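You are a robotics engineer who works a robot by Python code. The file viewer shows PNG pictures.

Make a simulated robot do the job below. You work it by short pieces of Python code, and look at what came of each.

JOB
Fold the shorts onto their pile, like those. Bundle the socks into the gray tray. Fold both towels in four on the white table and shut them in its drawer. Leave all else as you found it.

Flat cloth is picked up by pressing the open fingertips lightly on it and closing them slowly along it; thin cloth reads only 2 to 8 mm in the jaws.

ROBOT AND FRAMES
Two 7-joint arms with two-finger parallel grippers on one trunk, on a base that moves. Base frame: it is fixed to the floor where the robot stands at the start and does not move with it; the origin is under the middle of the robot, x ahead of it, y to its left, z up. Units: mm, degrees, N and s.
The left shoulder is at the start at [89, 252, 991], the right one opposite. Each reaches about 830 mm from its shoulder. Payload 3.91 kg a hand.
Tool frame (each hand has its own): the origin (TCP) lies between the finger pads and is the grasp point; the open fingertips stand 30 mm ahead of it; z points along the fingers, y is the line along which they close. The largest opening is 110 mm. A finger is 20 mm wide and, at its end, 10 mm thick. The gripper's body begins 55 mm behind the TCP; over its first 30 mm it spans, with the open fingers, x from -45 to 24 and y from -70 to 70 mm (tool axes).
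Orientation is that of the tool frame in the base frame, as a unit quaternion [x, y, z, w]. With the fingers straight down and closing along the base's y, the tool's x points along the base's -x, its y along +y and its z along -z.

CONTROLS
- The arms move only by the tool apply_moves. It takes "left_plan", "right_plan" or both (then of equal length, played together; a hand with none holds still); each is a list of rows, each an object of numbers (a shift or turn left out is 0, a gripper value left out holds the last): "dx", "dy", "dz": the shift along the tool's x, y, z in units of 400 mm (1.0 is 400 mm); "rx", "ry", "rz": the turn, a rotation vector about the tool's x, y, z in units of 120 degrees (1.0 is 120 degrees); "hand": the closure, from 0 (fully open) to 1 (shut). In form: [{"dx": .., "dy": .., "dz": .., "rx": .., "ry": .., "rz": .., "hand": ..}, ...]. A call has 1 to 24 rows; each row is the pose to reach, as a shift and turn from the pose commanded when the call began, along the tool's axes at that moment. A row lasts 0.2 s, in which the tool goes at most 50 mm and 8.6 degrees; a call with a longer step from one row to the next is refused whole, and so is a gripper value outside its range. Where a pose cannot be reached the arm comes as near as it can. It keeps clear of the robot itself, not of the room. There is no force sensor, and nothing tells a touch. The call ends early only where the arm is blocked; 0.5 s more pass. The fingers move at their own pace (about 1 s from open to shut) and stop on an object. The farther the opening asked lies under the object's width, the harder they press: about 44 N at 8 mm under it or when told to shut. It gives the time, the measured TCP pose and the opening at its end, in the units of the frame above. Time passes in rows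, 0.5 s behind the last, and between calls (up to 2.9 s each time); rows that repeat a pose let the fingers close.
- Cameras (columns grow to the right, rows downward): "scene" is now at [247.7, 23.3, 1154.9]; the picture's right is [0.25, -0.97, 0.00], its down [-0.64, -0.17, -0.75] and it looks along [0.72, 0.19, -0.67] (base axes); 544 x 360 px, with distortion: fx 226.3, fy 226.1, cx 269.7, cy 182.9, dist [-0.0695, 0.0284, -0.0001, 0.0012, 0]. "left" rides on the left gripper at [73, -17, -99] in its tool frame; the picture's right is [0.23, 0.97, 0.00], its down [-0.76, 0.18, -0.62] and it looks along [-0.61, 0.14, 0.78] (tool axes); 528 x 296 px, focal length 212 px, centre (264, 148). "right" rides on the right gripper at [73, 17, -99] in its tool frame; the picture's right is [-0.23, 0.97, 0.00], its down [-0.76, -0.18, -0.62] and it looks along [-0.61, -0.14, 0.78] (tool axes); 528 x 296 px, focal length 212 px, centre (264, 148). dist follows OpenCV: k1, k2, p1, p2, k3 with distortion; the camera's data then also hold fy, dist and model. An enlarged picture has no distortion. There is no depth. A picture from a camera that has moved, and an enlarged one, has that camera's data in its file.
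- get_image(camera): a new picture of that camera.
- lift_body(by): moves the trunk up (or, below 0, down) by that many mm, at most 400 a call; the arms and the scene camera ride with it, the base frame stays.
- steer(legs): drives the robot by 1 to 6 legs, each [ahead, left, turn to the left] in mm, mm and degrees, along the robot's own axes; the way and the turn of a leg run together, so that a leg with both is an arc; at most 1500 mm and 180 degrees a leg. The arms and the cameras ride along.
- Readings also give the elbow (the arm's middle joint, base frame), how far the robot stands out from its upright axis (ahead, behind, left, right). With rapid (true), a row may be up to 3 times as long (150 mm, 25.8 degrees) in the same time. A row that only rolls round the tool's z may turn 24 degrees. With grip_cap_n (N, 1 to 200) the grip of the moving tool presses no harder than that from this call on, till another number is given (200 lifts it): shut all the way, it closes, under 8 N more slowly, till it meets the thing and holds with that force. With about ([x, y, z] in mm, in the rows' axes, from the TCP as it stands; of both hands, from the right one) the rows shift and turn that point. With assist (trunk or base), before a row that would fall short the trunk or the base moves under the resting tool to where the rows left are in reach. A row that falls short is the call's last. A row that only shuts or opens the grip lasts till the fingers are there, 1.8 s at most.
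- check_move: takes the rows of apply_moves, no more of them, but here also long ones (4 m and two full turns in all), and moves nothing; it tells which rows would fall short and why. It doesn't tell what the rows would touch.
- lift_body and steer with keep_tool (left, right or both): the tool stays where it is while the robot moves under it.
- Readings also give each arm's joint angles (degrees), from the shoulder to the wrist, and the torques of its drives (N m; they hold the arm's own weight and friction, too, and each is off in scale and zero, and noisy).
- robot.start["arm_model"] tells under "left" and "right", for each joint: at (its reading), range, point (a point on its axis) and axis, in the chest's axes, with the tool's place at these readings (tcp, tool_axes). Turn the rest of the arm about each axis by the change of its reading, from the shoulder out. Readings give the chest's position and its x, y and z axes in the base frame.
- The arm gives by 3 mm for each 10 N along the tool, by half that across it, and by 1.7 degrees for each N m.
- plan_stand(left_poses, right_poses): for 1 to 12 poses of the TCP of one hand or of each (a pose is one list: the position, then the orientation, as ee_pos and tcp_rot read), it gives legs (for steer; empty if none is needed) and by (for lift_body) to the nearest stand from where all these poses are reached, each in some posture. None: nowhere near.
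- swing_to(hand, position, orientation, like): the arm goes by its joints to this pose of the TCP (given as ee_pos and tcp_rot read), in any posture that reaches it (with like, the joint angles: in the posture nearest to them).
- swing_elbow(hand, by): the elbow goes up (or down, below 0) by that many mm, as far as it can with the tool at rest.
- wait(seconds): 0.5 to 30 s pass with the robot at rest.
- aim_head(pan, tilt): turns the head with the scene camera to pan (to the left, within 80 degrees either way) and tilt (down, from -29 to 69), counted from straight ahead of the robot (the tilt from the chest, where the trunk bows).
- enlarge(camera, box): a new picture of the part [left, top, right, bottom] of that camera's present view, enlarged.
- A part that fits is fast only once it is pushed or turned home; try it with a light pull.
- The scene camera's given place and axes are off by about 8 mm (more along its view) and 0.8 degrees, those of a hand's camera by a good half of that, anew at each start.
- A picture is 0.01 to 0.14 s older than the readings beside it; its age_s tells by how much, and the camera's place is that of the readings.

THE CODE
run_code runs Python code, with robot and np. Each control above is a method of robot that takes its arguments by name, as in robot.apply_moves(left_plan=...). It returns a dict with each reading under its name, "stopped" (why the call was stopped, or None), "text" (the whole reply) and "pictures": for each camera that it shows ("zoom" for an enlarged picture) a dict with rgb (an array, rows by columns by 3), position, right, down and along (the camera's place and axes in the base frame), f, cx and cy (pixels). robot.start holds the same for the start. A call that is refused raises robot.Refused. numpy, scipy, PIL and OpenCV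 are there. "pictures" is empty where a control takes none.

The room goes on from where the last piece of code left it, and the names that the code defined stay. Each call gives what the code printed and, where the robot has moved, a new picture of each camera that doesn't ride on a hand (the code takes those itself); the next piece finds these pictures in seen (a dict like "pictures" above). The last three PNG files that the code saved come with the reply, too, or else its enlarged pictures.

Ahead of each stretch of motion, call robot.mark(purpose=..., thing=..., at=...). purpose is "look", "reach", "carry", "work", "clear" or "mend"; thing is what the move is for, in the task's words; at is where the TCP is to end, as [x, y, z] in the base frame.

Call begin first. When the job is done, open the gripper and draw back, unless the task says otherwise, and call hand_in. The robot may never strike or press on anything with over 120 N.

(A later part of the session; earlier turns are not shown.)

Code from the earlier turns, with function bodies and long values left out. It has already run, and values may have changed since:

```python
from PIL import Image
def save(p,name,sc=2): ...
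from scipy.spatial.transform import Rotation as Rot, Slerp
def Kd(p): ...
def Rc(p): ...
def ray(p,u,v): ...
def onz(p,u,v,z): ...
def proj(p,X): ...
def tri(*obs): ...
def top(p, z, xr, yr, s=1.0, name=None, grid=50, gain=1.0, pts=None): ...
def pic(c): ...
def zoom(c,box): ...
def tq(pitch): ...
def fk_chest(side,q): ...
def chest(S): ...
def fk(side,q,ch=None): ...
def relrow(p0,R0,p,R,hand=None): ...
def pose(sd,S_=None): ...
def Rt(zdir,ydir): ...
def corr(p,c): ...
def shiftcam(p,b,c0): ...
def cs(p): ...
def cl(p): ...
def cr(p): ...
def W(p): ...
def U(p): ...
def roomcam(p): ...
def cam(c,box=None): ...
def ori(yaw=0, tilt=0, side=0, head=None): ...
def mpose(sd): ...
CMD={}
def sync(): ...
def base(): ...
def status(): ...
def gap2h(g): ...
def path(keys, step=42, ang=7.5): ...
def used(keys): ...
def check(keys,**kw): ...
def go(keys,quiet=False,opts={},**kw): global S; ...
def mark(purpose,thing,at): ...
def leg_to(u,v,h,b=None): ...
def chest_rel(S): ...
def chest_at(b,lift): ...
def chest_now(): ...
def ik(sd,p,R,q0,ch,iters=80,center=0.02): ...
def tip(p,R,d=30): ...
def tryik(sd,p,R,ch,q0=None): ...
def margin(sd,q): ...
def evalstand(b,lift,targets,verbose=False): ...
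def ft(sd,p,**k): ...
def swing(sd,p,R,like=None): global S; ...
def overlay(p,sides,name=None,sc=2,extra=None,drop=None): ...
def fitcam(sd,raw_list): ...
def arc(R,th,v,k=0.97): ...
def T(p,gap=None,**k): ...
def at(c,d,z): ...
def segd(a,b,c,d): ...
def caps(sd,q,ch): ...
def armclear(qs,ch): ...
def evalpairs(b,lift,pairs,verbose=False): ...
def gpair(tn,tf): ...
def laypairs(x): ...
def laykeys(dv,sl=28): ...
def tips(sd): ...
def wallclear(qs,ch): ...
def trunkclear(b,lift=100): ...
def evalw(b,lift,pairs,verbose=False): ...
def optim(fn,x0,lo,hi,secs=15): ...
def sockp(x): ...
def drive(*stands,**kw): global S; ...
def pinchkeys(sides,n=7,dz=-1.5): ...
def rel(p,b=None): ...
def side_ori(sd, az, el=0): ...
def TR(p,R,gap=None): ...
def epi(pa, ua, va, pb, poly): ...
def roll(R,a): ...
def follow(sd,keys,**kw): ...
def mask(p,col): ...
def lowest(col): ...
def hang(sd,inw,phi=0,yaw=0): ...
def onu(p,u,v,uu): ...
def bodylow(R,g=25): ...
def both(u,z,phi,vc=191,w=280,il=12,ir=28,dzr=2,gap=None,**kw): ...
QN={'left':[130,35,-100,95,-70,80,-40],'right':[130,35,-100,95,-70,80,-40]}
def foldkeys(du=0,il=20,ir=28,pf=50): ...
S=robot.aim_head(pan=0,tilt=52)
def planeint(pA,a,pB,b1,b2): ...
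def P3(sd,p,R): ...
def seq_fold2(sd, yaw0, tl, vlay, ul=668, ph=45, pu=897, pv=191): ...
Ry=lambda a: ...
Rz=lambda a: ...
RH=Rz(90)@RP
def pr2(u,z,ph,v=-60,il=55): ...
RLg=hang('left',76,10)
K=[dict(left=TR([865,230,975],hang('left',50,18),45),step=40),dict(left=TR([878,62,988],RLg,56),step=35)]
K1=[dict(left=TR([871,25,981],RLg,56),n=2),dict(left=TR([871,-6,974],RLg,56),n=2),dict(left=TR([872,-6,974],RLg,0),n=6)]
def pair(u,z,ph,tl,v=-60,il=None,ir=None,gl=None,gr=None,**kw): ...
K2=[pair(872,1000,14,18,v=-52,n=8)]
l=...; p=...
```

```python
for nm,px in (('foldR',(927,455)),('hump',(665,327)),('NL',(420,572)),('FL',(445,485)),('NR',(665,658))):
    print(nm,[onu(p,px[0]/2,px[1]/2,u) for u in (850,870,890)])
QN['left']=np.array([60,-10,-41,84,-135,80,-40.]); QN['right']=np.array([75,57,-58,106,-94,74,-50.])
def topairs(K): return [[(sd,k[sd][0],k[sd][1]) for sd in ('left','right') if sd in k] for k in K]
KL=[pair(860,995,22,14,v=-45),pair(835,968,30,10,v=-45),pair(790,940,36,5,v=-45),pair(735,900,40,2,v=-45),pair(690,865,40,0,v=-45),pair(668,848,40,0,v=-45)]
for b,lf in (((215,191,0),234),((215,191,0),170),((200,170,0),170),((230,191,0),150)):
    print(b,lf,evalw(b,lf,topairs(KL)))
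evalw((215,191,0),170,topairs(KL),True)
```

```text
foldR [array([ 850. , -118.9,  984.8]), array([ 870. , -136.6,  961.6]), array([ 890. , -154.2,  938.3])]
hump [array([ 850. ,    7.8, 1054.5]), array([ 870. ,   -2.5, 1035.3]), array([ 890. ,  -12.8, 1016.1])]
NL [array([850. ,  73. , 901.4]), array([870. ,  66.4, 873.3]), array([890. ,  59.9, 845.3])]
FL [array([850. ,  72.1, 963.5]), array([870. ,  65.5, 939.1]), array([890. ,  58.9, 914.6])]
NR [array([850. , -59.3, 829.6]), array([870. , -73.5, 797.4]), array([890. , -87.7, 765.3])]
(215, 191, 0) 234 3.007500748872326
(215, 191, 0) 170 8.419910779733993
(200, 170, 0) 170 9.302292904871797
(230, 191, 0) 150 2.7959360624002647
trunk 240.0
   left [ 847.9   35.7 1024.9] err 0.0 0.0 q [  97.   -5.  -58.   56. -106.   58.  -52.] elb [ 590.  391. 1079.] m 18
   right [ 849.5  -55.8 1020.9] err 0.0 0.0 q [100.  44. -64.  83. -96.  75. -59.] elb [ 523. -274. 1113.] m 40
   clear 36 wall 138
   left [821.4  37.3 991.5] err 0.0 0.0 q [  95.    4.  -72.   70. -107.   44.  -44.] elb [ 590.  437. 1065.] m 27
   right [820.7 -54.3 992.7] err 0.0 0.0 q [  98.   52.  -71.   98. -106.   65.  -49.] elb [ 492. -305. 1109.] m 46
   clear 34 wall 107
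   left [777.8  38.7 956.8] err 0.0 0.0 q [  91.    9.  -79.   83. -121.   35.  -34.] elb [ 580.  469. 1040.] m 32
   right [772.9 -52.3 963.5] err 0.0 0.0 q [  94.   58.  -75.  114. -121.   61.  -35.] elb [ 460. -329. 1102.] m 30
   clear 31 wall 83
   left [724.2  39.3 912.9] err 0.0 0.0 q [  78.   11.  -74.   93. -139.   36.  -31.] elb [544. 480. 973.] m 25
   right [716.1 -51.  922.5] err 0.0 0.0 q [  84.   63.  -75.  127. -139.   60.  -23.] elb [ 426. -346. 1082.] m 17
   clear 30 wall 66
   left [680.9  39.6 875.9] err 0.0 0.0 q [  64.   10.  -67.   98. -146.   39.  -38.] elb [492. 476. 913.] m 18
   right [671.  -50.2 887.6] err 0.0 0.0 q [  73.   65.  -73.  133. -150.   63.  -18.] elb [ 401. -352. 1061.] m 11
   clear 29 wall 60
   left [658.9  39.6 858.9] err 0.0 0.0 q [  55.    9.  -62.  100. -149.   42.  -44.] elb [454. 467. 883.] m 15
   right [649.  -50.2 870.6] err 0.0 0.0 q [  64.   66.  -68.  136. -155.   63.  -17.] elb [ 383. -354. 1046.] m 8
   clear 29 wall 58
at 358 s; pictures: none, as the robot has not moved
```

```python
cur=[dict(left=CMD['left'],right=CMD['right'])]
print(evalw((215,191,0),234,topairs(cur+KL),True))
```

```text
trunk 240.0
   left [ 863.    26.9 1036.1] err 13.9 0.3 q [  91.  -19.  -49.   20. -102.   59.  -71.] elb [ 547.  315. 1178.] m -10
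   right [ 865.4  -64.4 1026.5] err 0.0 0.0 q [ 90.  34. -67.  59. -89.  75. -73.] elb [ 527. -227. 1171.] m 35
   clear 43 wall 185
   left [ 847.9   35.7 1024.9] err 0.0 0.0 q [ 87.  -9. -66.  39. -94.  49. -66.] elb [ 557.  366. 1147.] m 11
   right [ 849.5  -55.8 1020.9] err 0.0 0.0 q [ 90.  41. -73.  75. -94.  65. -64.] elb [ 506. -259. 1172.] m 50
   clear 36 wall 153
   left [821.4  37.3 991.5] err 0.0 0.0 q [ 83.  -0. -77.  56. -97.  36. -59.] elb [ 556.  413. 1118.] m 23
   right [820.7 -54.3 992.7] err 0.0 0.0 q [  87.   48.  -78.   90. -107.   54.  -53.] elb [ 477. -289. 1163.] m 54
   clear 34 wall 123
   left [777.8  38.7 956.8] err 0.0 0.0 q [  79.    6.  -83.   69. -110.   25.  -48.] elb [ 547.  448. 1091.] m 29
   right [772.9 -52.3 963.5] err 0.0 0.0 q [  81.   54.  -80.  105. -126.   51.  -36.] elb [ 446. -314. 1150.] m 38
   clear 31 wall 98
   left [724.2  39.3 912.9] err 0.0 0.0 q [  65.    8.  -76.   79. -132.   26.  -43.] elb [ 506.  463. 1025.] m 31
   right [716.1 -51.  922.5] err 0.0 0.0 q [  68.   58.  -76.  116. -146.   53.  -25.] elb [ 409. -328. 1117.] m 18
   clear 30 wall 84
   left [680.9  39.6 875.9] err 0.0 0.0 q [  52.    8.  -67.   83. -138.   28.  -52.] elb [455. 461. 973.] m 26
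   right [671.  -50.2 887.6] err 0.0 0.0 q [  54.   59.  -69.  121. -157.   56.  -21.] elb [ 377. -332. 1087.] m 7
   clear 29 wall 80
   left [658.9  39.6 858.9] err 0.0 0.0 q [  44.    6.  -61.   85. -140.   31.  -58.] elb [420. 453. 947.] m 24
   right [649.  -50.2 870.6] err 0.0 0.0 q [  43.   58.  -61.  123. -161.   56.  -23.] elb [ 351. -330. 1064.] m 3
   clear 29 wall 82
-10.4941187433869
at 358 s; pictures: none, as the robot has not moved
```

```python
mark("work","teal towel",[848,-55,1026])
go([pair(858,1000,22,12,v=-45,n=2)],quiet=True)
drive((215,191,0),keep_tool='both')
p=cam('scene'); save(p,'s0.png',2)
p=cam('scene',[250,70,400,169]); save(p,'s.png',2)
```

```text
t 362.4 stopped None base [220.8 191.1  -0.2] trunk [-484.0, 31.0] out [680.0, 280.0, 320.0, 520.0]
  left [ 849.4   33.3 1026.4] err [0. 0. 0.] 0.0 gap 9.0 q [78.1, -15.2, -34.5, 40.6, -123.1, 60.8, -70.5] elb [ 542.1  336.4 1112.1] tq [23.43, -3.41, 3.84, 7.95]
  right [ 850.5  -55.8 1025.8] err [0. 0. 0.] 0.0 gap 6.5 q [82.9, 39.0, -59.9, 76.2, -103.3, 72.2, -63.8] elb [ 508.1 -251.8 1143. ] tq [21.61, 4.16, 12.3, 3.23]
at 363 s; pictures: scene, s0.png, s.png
```

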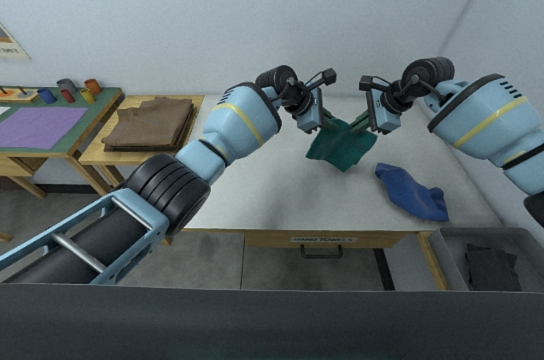

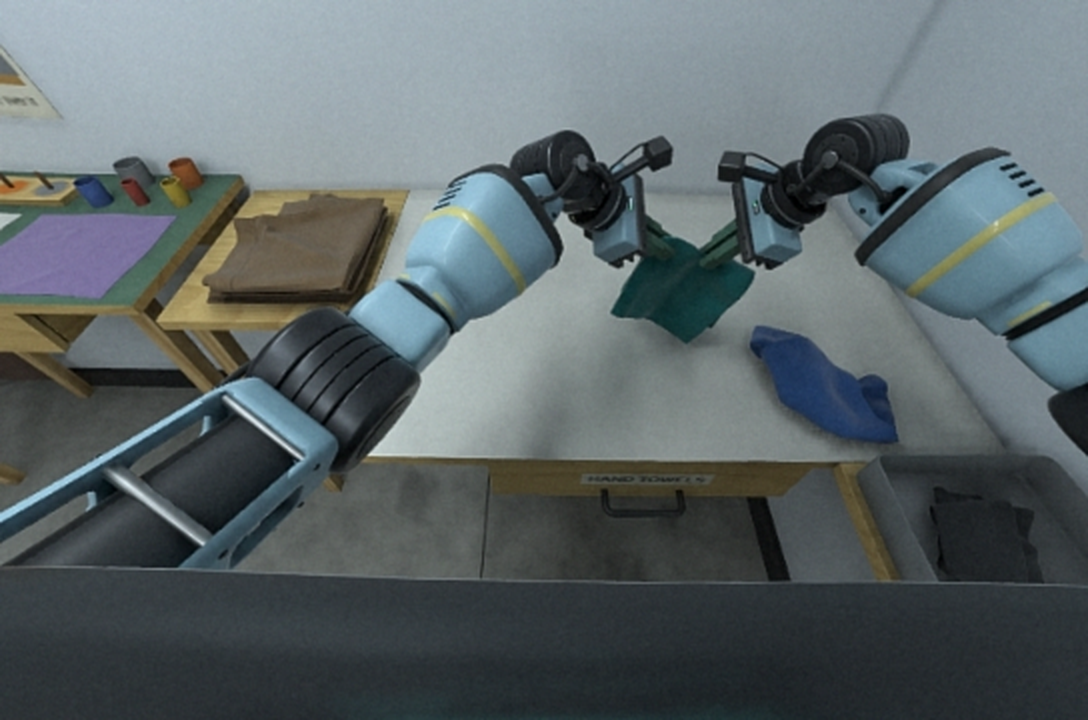

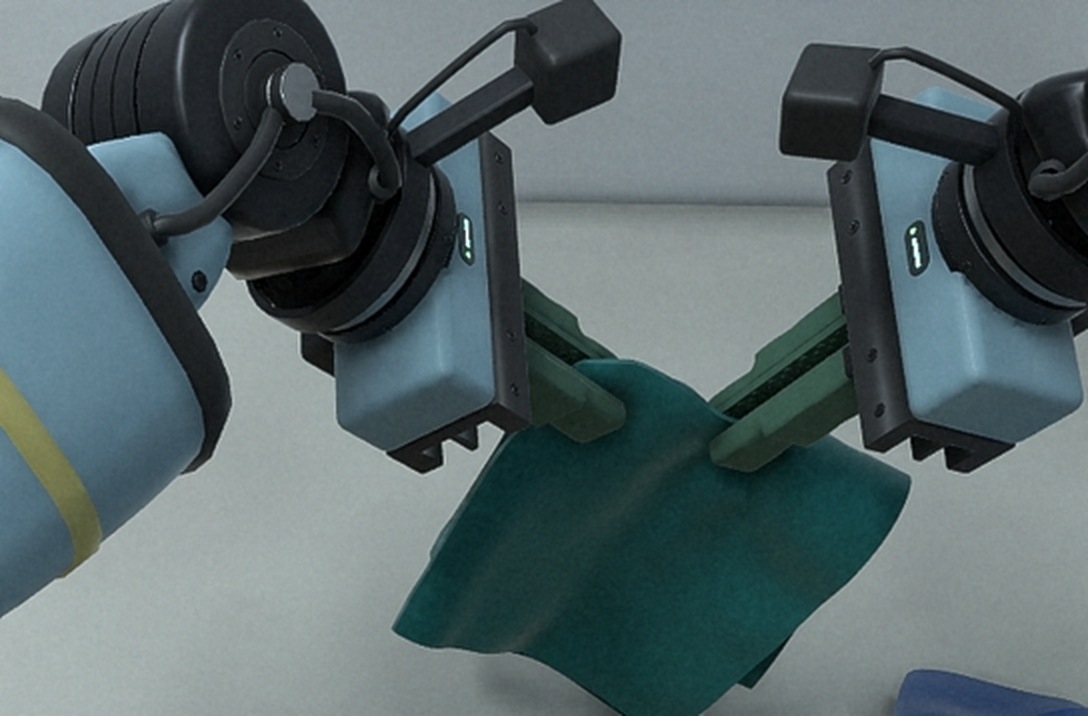

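```python
KL=[pair(825,982,28,8,v=-45,step=18),pair(785,953,34,4,v=-45,step=18),pair(742,918,38,0,v=-45,step=18),pair(700,878,40,-3,v=-45,step=18),pair(670,850,40,-4,v=-45,step=18)]
mark("work","teal towel",[652,-50,872])
if check(KL):
    go(KL[:3])
    p=cam('scene',[260,120,410,219]); save(p,'s.png',2)
    l=cam('left'); r=cam('right')
    Image.fromarray(np.vstack([l['rgb'],r['rgb']])).resize((1056,1184),Image.BICUBIC).save('h.png')
```

```text
17 rows: every row is in reach
t 365.5 stopped None base [220.8 191.   -0.2] trunk [-484.0, 31.0] out [550.0, 280.0, 320.0, 590.0]
  left [732.3  38.4 929.9] err [-0.9 -1.1  0.7] 0.4 gap 8.8 q [47.3, -3.0, -43.7, 79.3, -132.6, 47.0, -72.6] elb [445.4 402.6 964. ] tq [16.72, -4.62, 4.33, 7.31]
  right [723.6 -50.6 941.7] err [-0.2 -0.4  0.4] 0.7 gap 6.0 q [62.7, 55.7, -64.7, 116.3, -141.2, 60.7, -31.5] elb [ 411.9 -322.4 1099.9] tq [15.59, 5.78, 12.31, 3.53]
at 366 s; pictures: scene, s.png, h.png
```

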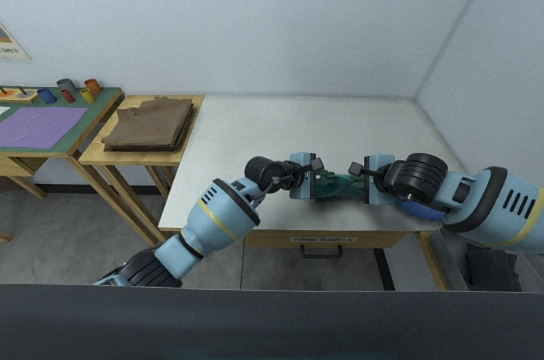

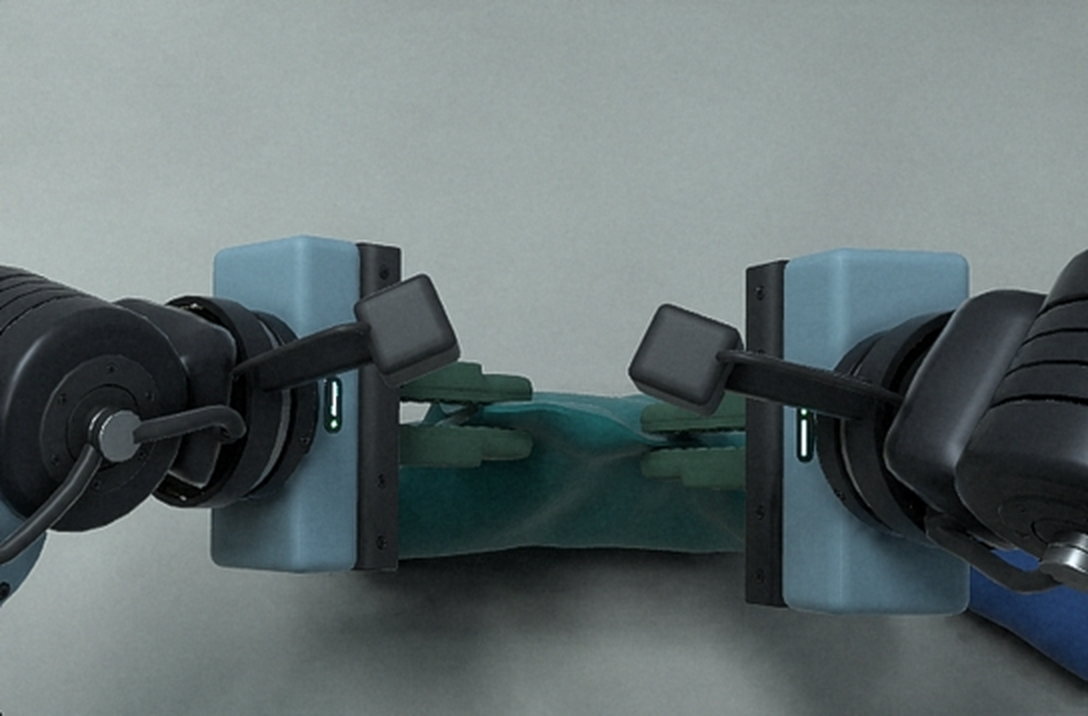

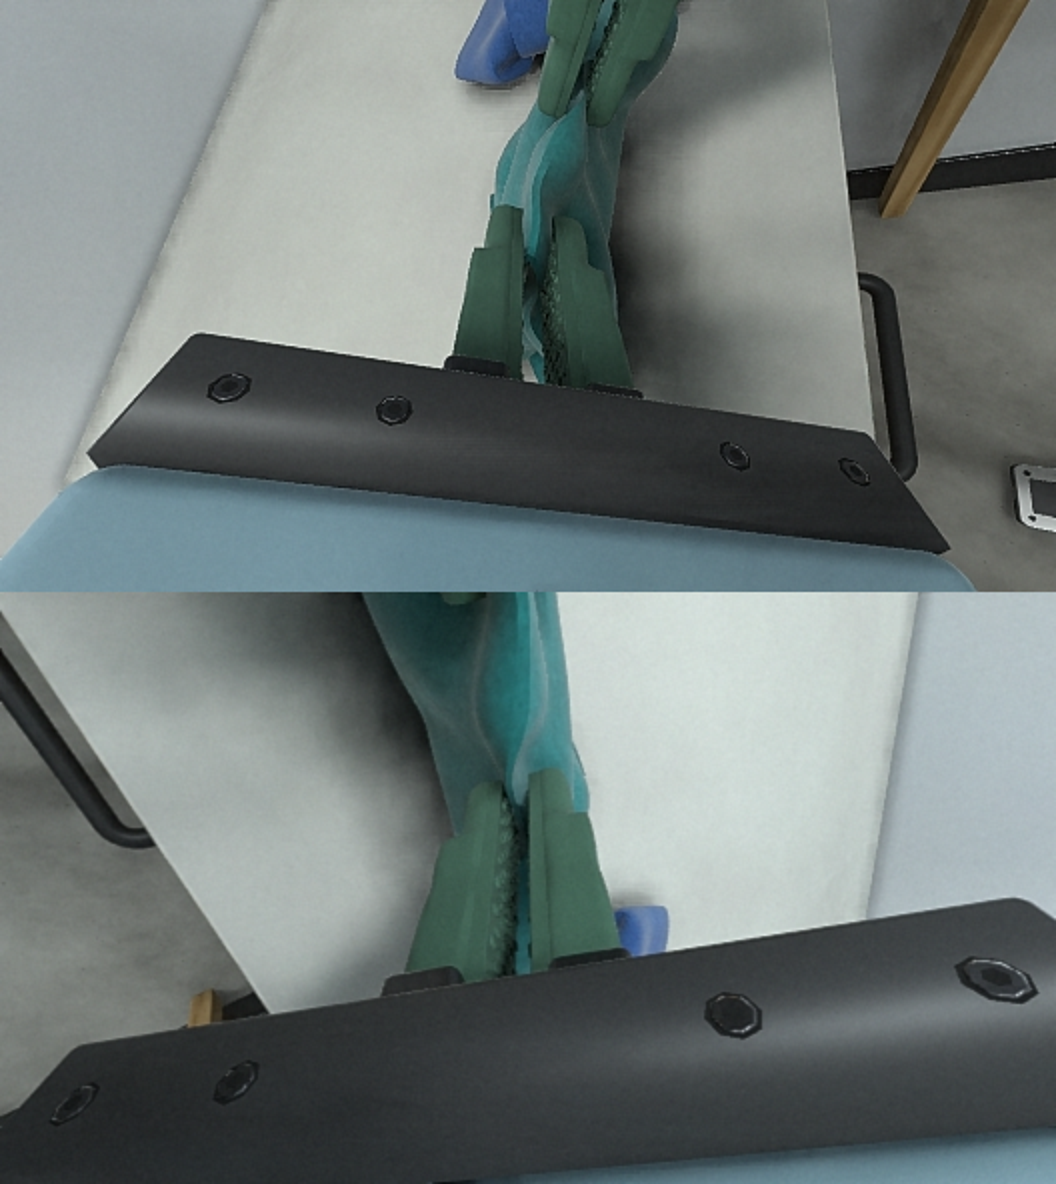

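```python
KL=[pair(702,880,40,-3,v=-45,step=18),pair(674,850,40,-4,v=-45,step=15)]
go(KL)
p=cam('scene',[260,140,410,239]); save(p,'s.png',2)
top(p,828,(600,900),(-200,120),3,'t.png',gain=1.3)
l=cam('left'); r=cam('right')
Image.fromarray(np.vstack([l['rgb'],r['rgb']])).resize((1056,1184),Image.BICUBIC).save('h.png')
```

```text
t 367.9 stopped None base [220.8 191.   -0.2] trunk [-484.0, 31.0] out [490.0, 280.0, 320.0, 590.0]
  left [666.9  38.8 857.8] err [-1.3 -1.1  0.9] 0.2 gap 8.8 q [36.2, 0.7, -48.2, 83.0, -132.7, 36.7, -78.5] elb [389.4 422.7 928. ] tq [14.01, -4.64, 4.13, 6.93]
  right [654.6 -48.9 872.3] err [-0.2 -0.4 -0.5] 0.8 gap 6.0 q [50.3, 58.1, -69.3, 123.4, -163.3, 59.6, -18.2] elb [ 372.3 -331.  1073.9] tq [11.81, 8.11, 10.9, 4.65]
at 368 s; pictures: scene, s.png, t.png, h.png
```

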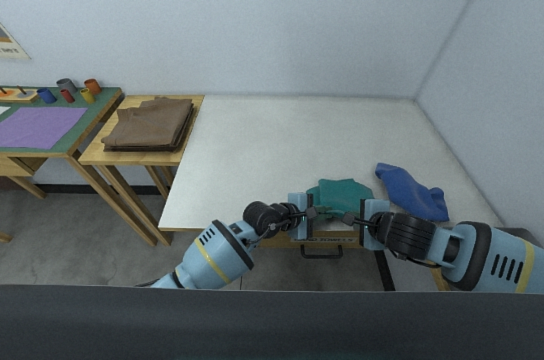

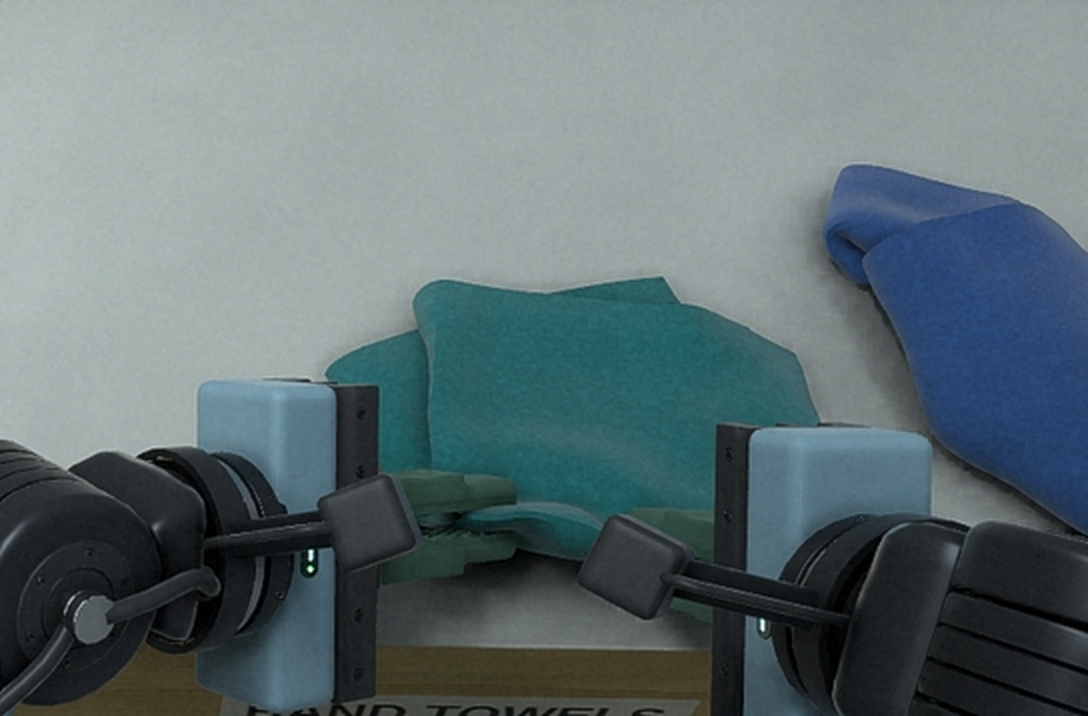

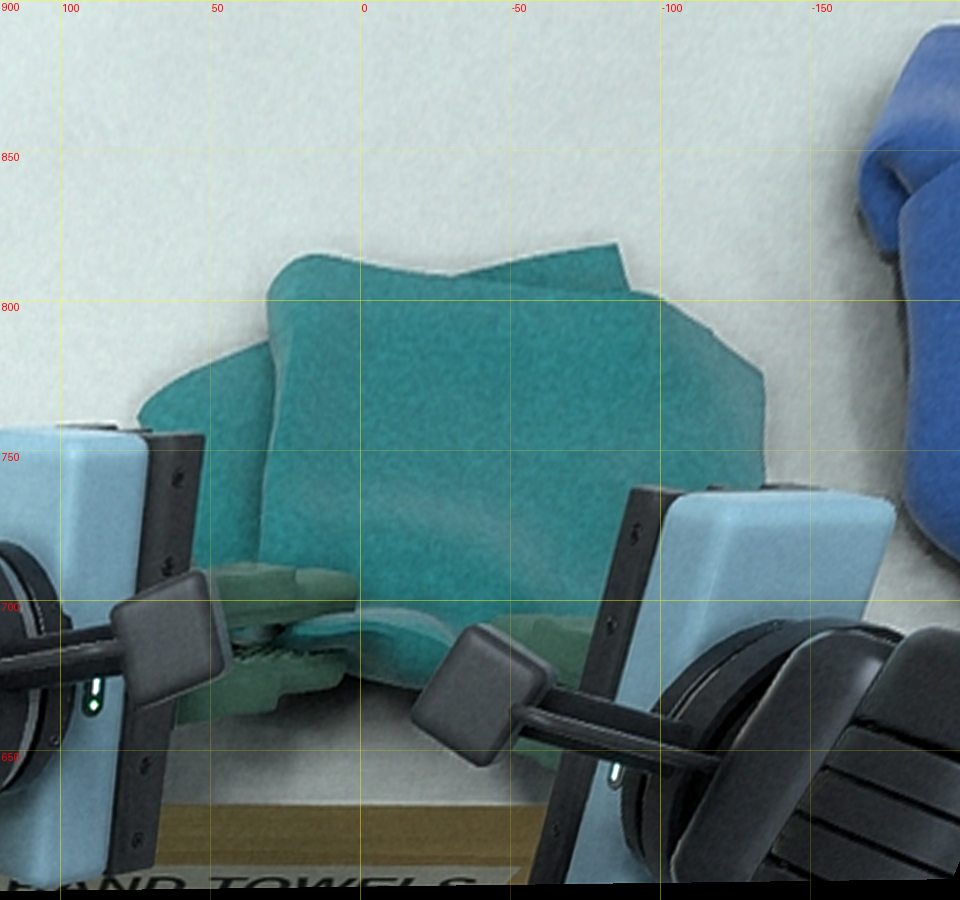

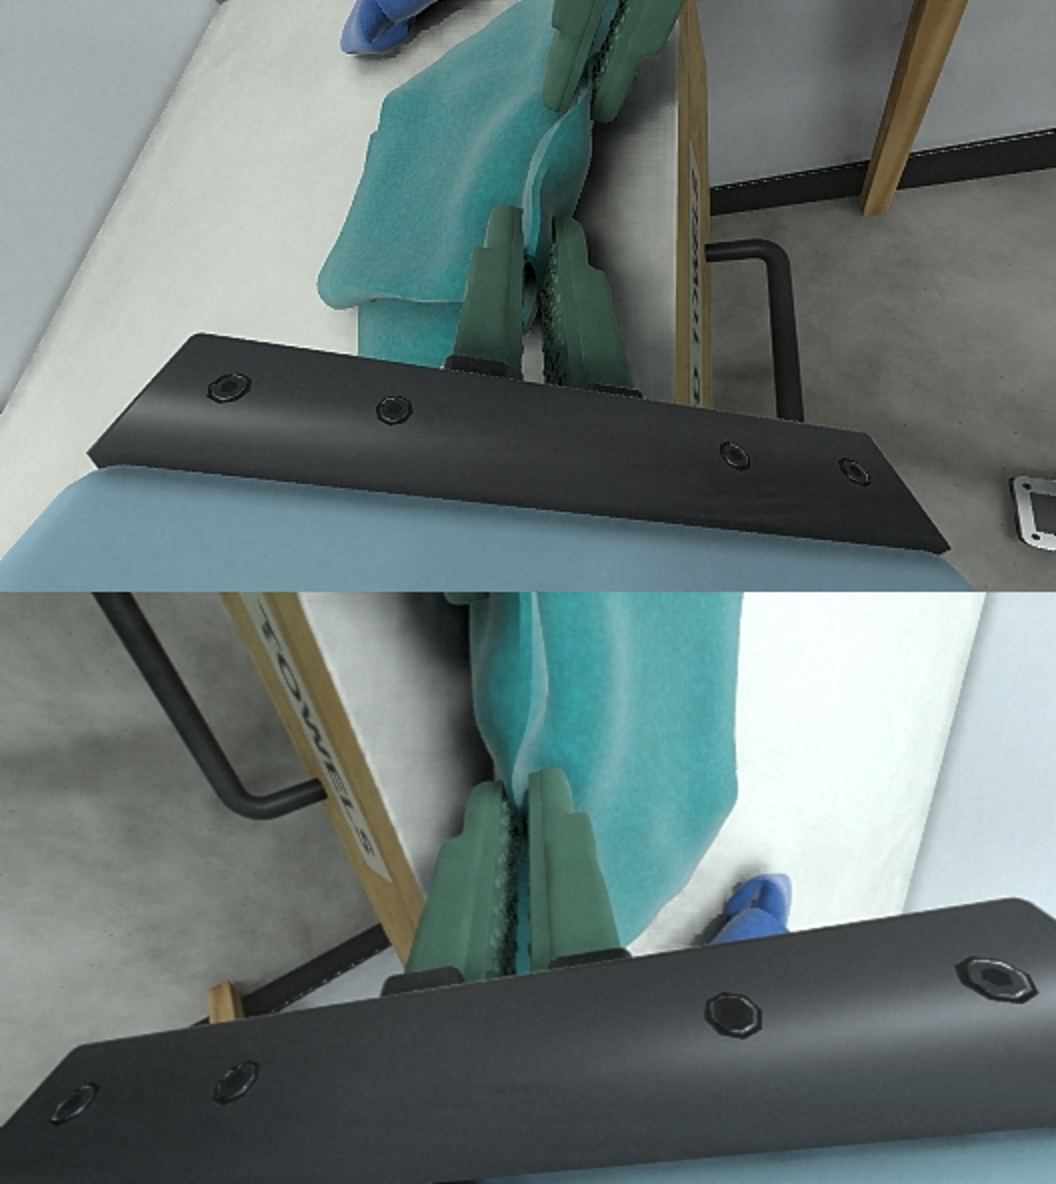

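```python
pL,RL0=CMD['left']; tL=tips('left'); print(tL)
RS=ori(yaw=0,side=-48); print(RS.round(2), bodylow(RS,34))
K=[dict(left=(pL,RL0,24),n=2),dict(left=(pL-45*RL0[:,2],RL0,24),n=3),dict(left=TR([800,72,872],RS,36),step=25)]
mark("mend","teal towel",[800,94,892])
if check(K):
    go(K)
    p=cam('scene',[270,150,390,229]); save(p,'s.png',2)
    l=cam('left'); save(l,'h.png',2)
    top(p,828,(600,900),(-200,120),3,'t.png',gain=1.3)
```

```text
[678.6  14.6 844.5]
[[-1.   0.   0. ]
 [ 0.   0.7 -0.7]
 [ 0.  -0.7 -0.7]] -20.1
14 rows: every row is in reach
t 371.4 stopped None base [220.8 191.   -0.2] trunk [-484.0, 31.0] out [630.0, 280.0, 310.0, 590.0]
  left [800.1  93.9 892.6] err [ 0.1 -0.4  0.5] 0.3 gap 36.0 q [72.5, -5.1, -53.3, 37.0, -94.6, 61.7, -160.3] elb [ 536.4  387.5 1071. ] tq [21.77, -3.27, 4.05, 6.34]
  right [654.4 -49.3 872.6] err [-0.5 -0.8 -0.2] 0.4 gap 6.0 q [50.4, 57.9, -69.4, 123.4, -163.1, 60.4, -18.2] elb [ 372.4 -329.8 1073.9] tq [12.65, 6.83, 10.39, 4.92]
at 371 s; pictures: scene, s.png, h.png, t.png
```

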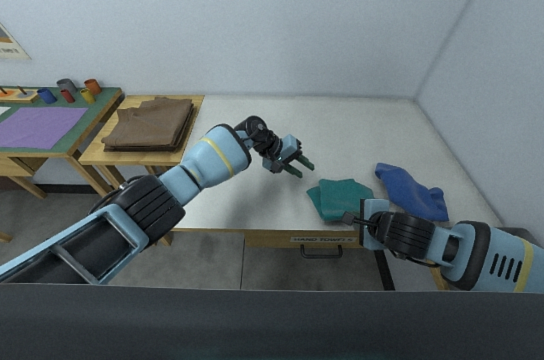

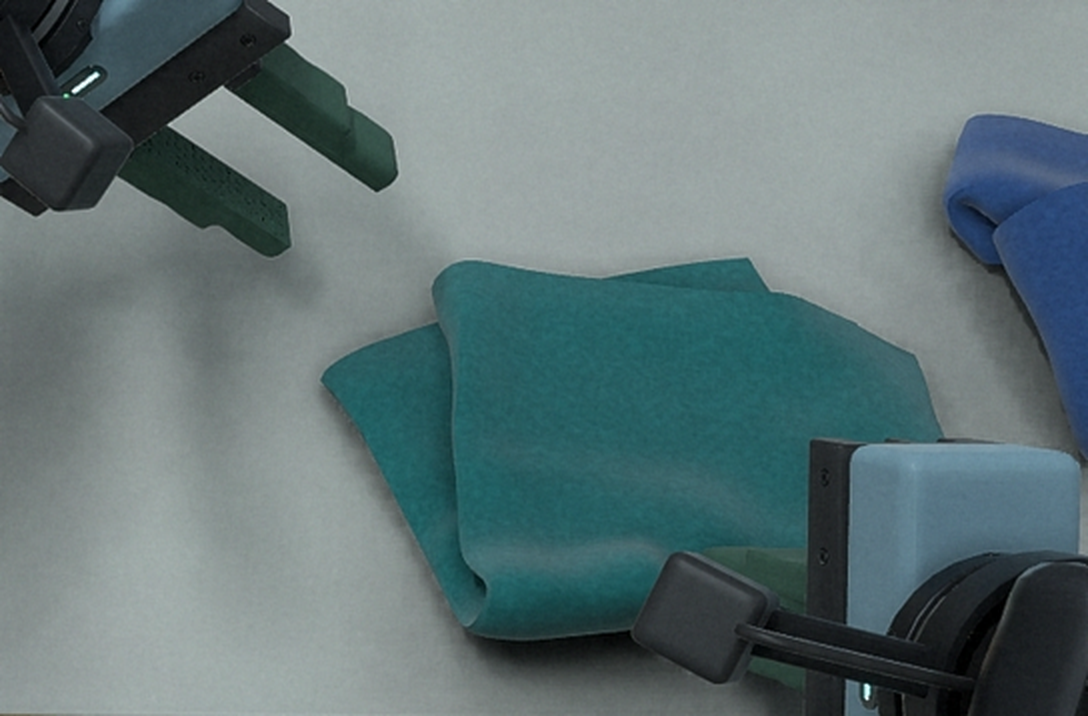

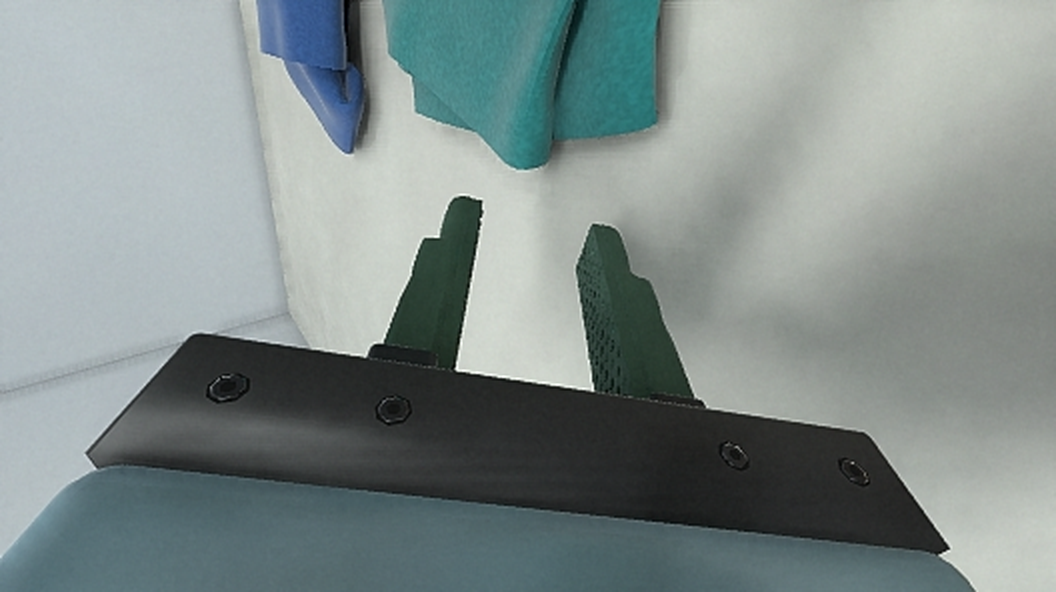

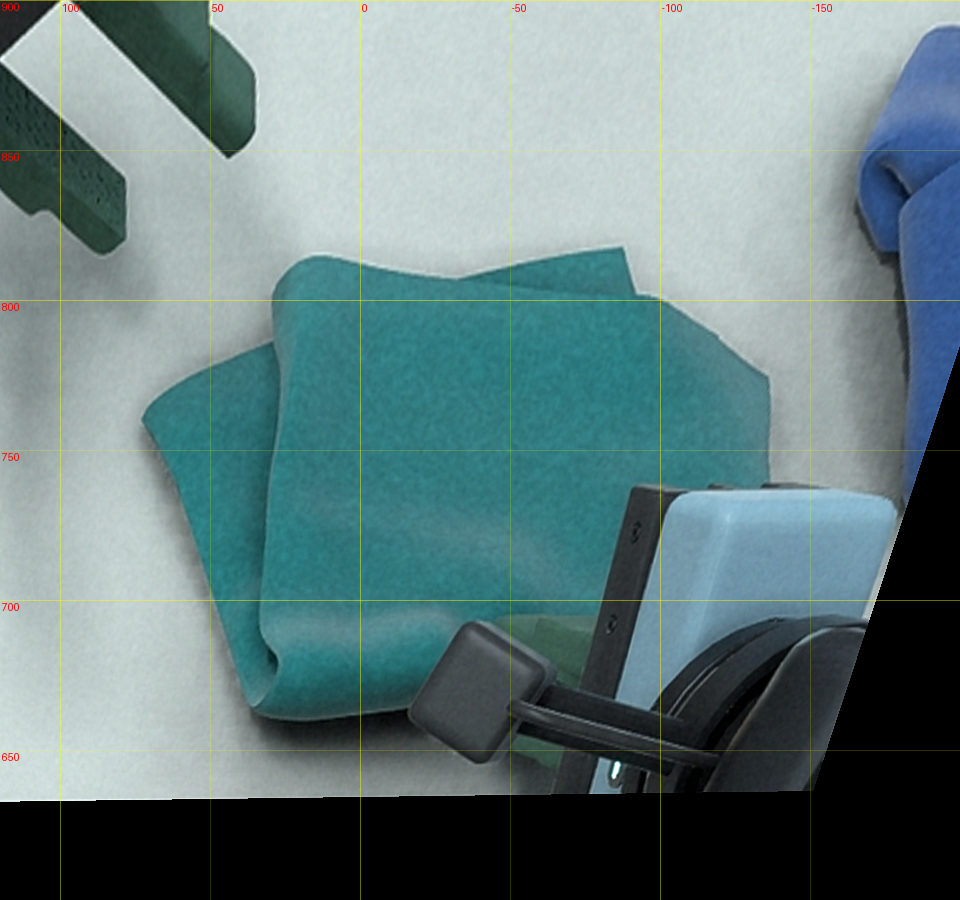

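```python
status()
p=cam('scene',[270,150,390,229]); l=cam('left')
lz=cam('left',[180,0,360,101]); save(lz,'h.png',2)
print('FL far',tri((p,460/2,262/2),(l,522/2,169/2)))
print('FL left',tri((p,433/2,290/2),(l,550/2,158/2)))
print('NL',tri((p,321/2,380/2),(l,658/2,124/2)))
print('NR',tri((p,748/2,259/2),(l,416/2,116/2)))
print('cross',tri((p,440/2,322/2),(l,553/2,139/2)))
for z in (820,830,840): print(z,onz(l,522/2,169/2,z),onz(l,550/2,158/2,z),onz(l,658/2,124/2,z),onz(l,553/2,139/2,z),'|',onz(p,460/2,262/2,z),onz(p,433/2,290/2,z),onz(p,321/2,380/2,z))
```

```text
t 371.4 stopped None base [220.8 191.   -0.2] trunk [-484.0, 31.0] out [630.0, 280.0, 310.0, 590.0]
  left [800.1  93.9 892.6] err [ 0.1 -0.4  0.5] 0.3 gap 36.0 q [72.5, -5.1, -53.3, 37.0, -94.6, 61.7, -160.3] elb [ 536.4  387.5 1071. ] tq [21.77, -3.27, 4.05, 6.34]
  right [654.4 -49.3 872.6] err [-0.5 -0.8 -0.2] 0.4 gap 6.0 q [50.4, 57.9, -69.4, 123.4, -163.1, 60.4, -18.2] elb [ 372.4 -329.8 1073.9] tq [12.65, 6.83, 10.39, 4.92]
FL far (array([806.9,  19.6, 831.1]), [3.1, 3.1])
FL left (array([797.2,  30.2, 826.6]), [3.5, 3.5])
NL (array([764.9,  71.7, 819.2]), [1.5, 1.5])
NR (array([822.7, -91.7, 818.9]), [1.2, 1.2])
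cross (array([788.9,  27.1, 821.9]), [1.4, 1.4])
820 [809.7  11.9 820. ] [797.   27.9 820. ] [763.8  73.6 820. ] [788.5  26.7 820. ] | [820.   14.7 820. ] [806.7  26.3 820. ] [765.6  70.7 820. ]
830 [804.2  21.5 830. ] [792.3  36.4 830. ] [761.4  79.  830. ] [784.4  35.3 830. ] | [811.7  17.8 830. ] [798.6  29.1 830. ] [758.3  72.8 830. ]
840 [798.7  31.1 840. ] [787.6  44.9 840. ] [758.9  84.5 840. ] [780.3  43.9 840. ] | [803.4  20.8 840. ] [790.5  32.  840. ] [750.9  74.8 840. ]
at 371 s; pictures: h.png
```

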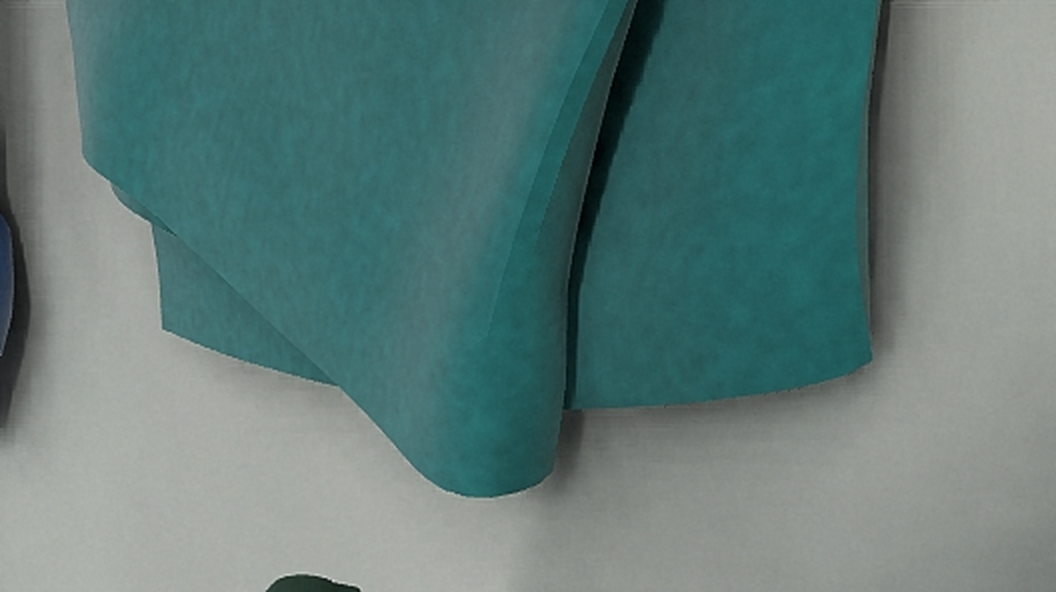

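```python
QN['left']=np.array([72,-5,-53,37,-95,62,-160.]); QN['right']=np.array([50,58,-69,123,-163,60,-18.])
RC=('right',CMD['right'][0],CMD['right'][1])
b=base()
for lift in (234,150):
  for yaw,tl,sd_ in ((0,20,-10),(-15,25,-8),(-25,28,-8),(-30,30,-5),(-25,35,-10),(-15,18,-8),(-25,20,-5)):
    R=ori(yaw=yaw,tilt=tl,side=sd_)
    q,e,a,pts=ik('left',tip([792,17,833],R),R,QN['left'],chest_at(b,lift))
    qr,e2,a2,_=ik('right',RC[1],RC[2],QN['right'],chest_at(b,lift))
    print(lift,yaw,tl,sd_,'err %.1f %.1f'%(e,a),q.round(0),'clear %.0f'%armclear({'left':q,'right':qr},chest_at(b,lift)),qr.round(0))
```

```text
234 0 20 -10 err 35.8 2.7 [  84.  -22.  -97.   26. -112.   55. -123.] clear 61 [  40.   55.  -56.  123. -163.   63.  -26.]
234 -15 25 -8 err 0.0 0.0 [  85.  -19. -101.   37. -113.   50. -130.] clear 46 [  40.   55.  -56.  123. -163.   63.  -26.]
234 -25 28 -8 err 0.0 0.0 [  86.  -15. -102.   43. -111.   45. -139.] clear 48 [  40.   55.  -56.  123. -163.   63.  -26.]
234 -30 30 -5 err 0.0 0.0 [  86.  -14. -104.   45. -113.   44. -140.] clear 45 [  40.   55.  -56.  123. -163.   63.  -26.]
234 -25 35 -10 err 0.0 0.0 [  86.  -10. -106.   52. -120.   38. -127.] clear 48 [  40.   55.  -56.  123. -163.   63.  -26.]
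234 -15 18 -8 err 62.7 4.8 [  84.  -22.  -95.   19. -104.   55. -147.] clear 95 [  40.   55.  -56.  123. -163.   63.  -26.]
234 -25 20 -5 err 44.0 3.3 [  84.  -22.  -96.   22. -104.   54. -154.] clear 89 [  40.   55.  -56.  123. -163.   63.  -26.]
150 0 20 -10 err 0.0 0.0 [ 107.  -14.  -98.   57. -110.   65. -105.] clear 37 [  66.   64.  -63.  139. -153.   72.  -19.]
150 -15 25 -8 err 0.0 0.0 [ 108.  -10. -100.   63. -113.   60. -116.] clear 46 [  66.   64.  -63.  139. -153.   72.  -19.]
150 -25 28 -8 err 0.0 0.0 [ 108.   -7. -101.   66. -112.   55. -124.] clear 48 [  66.   64.  -63.  139. -153.   72.  -19.]
150 -30 30 -5 err 0.0 0.0 [ 109.   -7. -102.   68. -114.   54. -126.] clear 45 [  66.   64.  -63.  139. -153.   72.  -19.]
150 -25 35 -10 err 0.0 0.0 [ 108.   -4. -103.   73. -122.   49. -116.] clear 48 [  66.   64.  -63.  139. -153.   72.  -19.]
150 -15 18 -8 err 0.0 0.0 [ 107.  -14.  -97.   54. -104.   64. -125.] clear 49 [  66.   64.  -63.  139. -153.   72.  -19.]
150 -25 20 -5 err 0.0 0.0 [ 108.  -13.  -98.   55. -104.   63. -133.] clear 51 [  66.   64.  -63.  139. -153.   72.  -19.]
at 371 s; pictures: none, as the robot has not moved
```

```python
RG=ori(yaw=-18,tilt=28,side=-5)
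K=[dict(left=TR([788,22,866],RG,46),step=20),dict(left=TR([790,16,834],RG,46),n=3)]
mark("mend","teal towel",[777,22,860])
if check(K):
    go(K)
    p=cam('scene',[270,150,390,229]); save(p,'s.png',2)
    l=cam('left',[150,20,390,155]); save(l,'h.png',2)
```

```text
10 rows: every row is in reach
t 373.6 stopped None base [220.8 191.   -0.2] trunk [-484.0, 31.0] out [590.0, 280.0, 320.0, 590.0]
  left [776.8  22.1 860.9] err [-0.7 -0.7  0.5] 0.3 gap 46.0 q [78.0, -17.5, -84.5, 41.2, -133.9, 56.4, -132.5] elb [ 525.1  312.4 1096.1] tq [18.97, -4.82, 4.72, 3.52]
  right [654.4 -49.4 872.7] err [-0.5 -0.9 -0.1] 0.4 gap 6.0 q [50.4, 57.9, -69.4, 123.4, -163.1, 60.4, -18.2] elb [ 372.4 -329.8 1073.9] tq [12.41, 6.68, 10.9, 4.86]
at 374 s; pictures: scene, s.png, h.png
```

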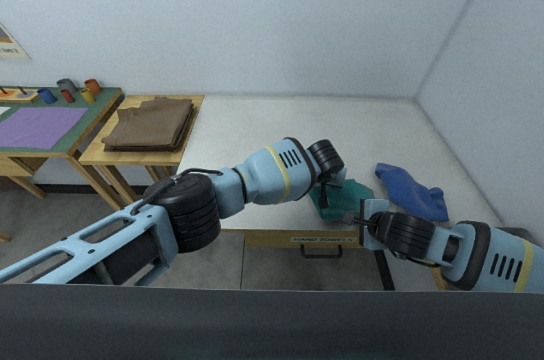

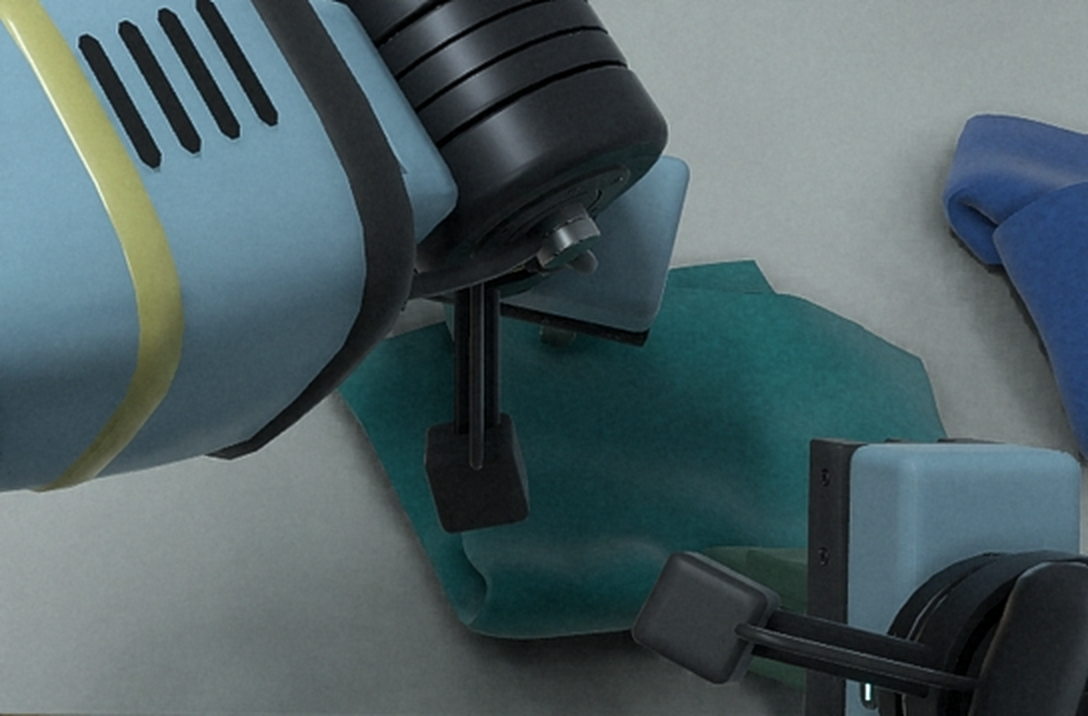

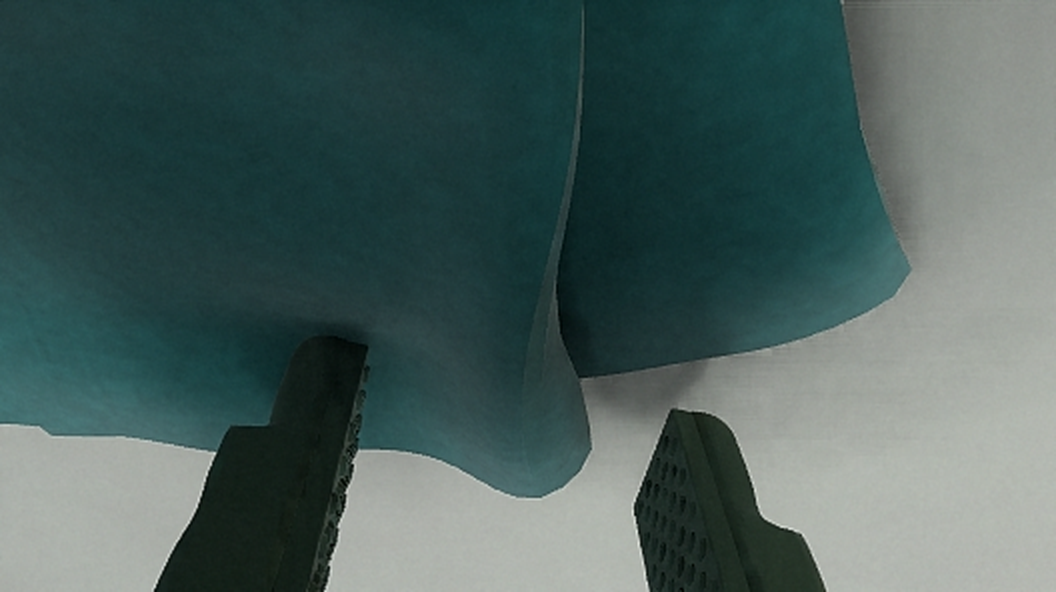

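```python
mark("mend","teal towel",[775,23,858])
go([dict(left=TR([787,18,832],RG,0),n=6),dict(left=TR([787,18,833],RG,0),n=1)])
l=cam('left',[150,20,390,155]); save(l,'h.png',2)
```

```text
t 380.8 stopped None base [220.8 191.   -0.2] trunk [-484.0, 31.0] out [580.0, 280.0, 320.0, 590.0]
  left [774.   24.2 860.2] err [-0.5 -0.7  0.8] 0.5 gap 8.2 q [77.8, -16.3, -85.1, 43.7, -134.8, 56.5, -131.1] elb [ 526.7  319.4 1093.1] tq [17.88, -3.81, 4.69, 2.0]
  right [654.7 -49.  872.6] err [-0.1 -0.4 -0.2] 0.3 gap 6.0 q [50.4, 57.8, -69.4, 123.3, -163.2, 60.3, -18.2] elb [ 372.4 -329.8 1073.9] tq [12.08, 6.74, 10.61, 4.7]
at 381 s; pictures: scene, h.png
```

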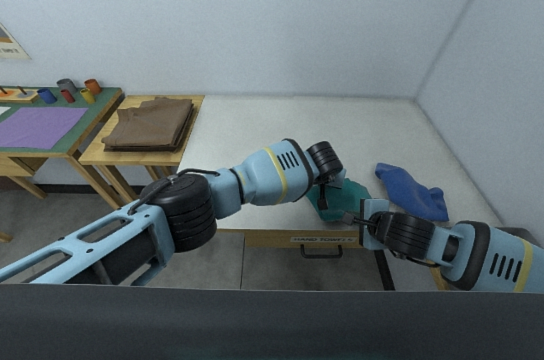

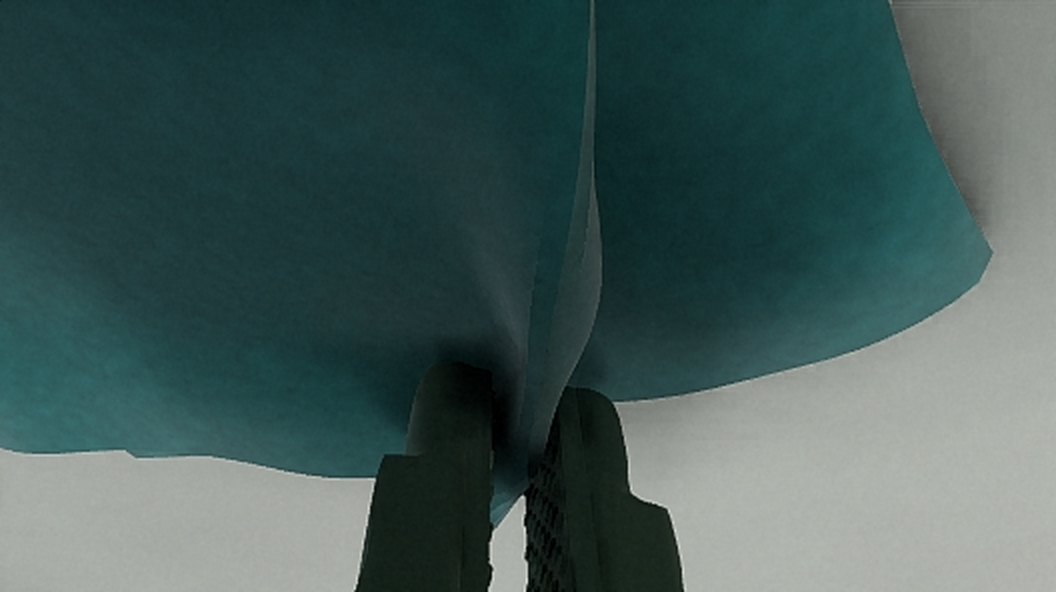

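```python
RG2=ori(yaw=-12,tilt=24,side=-16)
q,e,a,pts=ik('left',tip([762,40,895],RG2),RG2,QN['left'],chest_at(b,234))
print(e,armclear({'left':q,'right':np.array([50,58,-69,123,-163,60,-18.])},chest_at(b,234)))
K=[dict(left=TR([780,24,865],RG),n=3),dict(left=TR([762,40,895],RG2),n=4)]
mark("mend","teal towel",[752,50,921])
if check(K):
    go(K)
    p=cam('scene',[270,150,390,229]); save(p,'s.png',2)
    l=cam('left'); r=cam('right')
    Image.fromarray(np.vstack([l['rgb'],r['rgb']])).resize((1056,1184),Image.BICUBIC).save('h.png')
```

```text
5.659864277455322e-13 41.33902220681199
7 rows: every row is in reach
t 382.6 stopped None base [220.8 191.   -0.2] trunk [-484.0, 31.0] out [560.0, 280.0, 310.0, 590.0]
  left [752.   50.9 921.7] err [-0.2  0.4  0.4] 0.3 gap 7.0 q [78.7, -3.6, -77.6, 67.1, -129.5, 65.3, -125.7] elb [ 547.8  391.3 1093. ] tq [20.17, -3.56, 7.34, 3.68]
  right [654.9 -48.3 872.9] err [0.  0.3 0.1] 0.1 gap 6.0 q [50.4, 57.6, -69.3, 123.3, -163.2, 60.7, -17.9] elb [ 373.7 -329.1 1073. ] tq [11.59, 6.79, 11.05, 5.15]
at 383 s; pictures: scene, s.png, h.png
```

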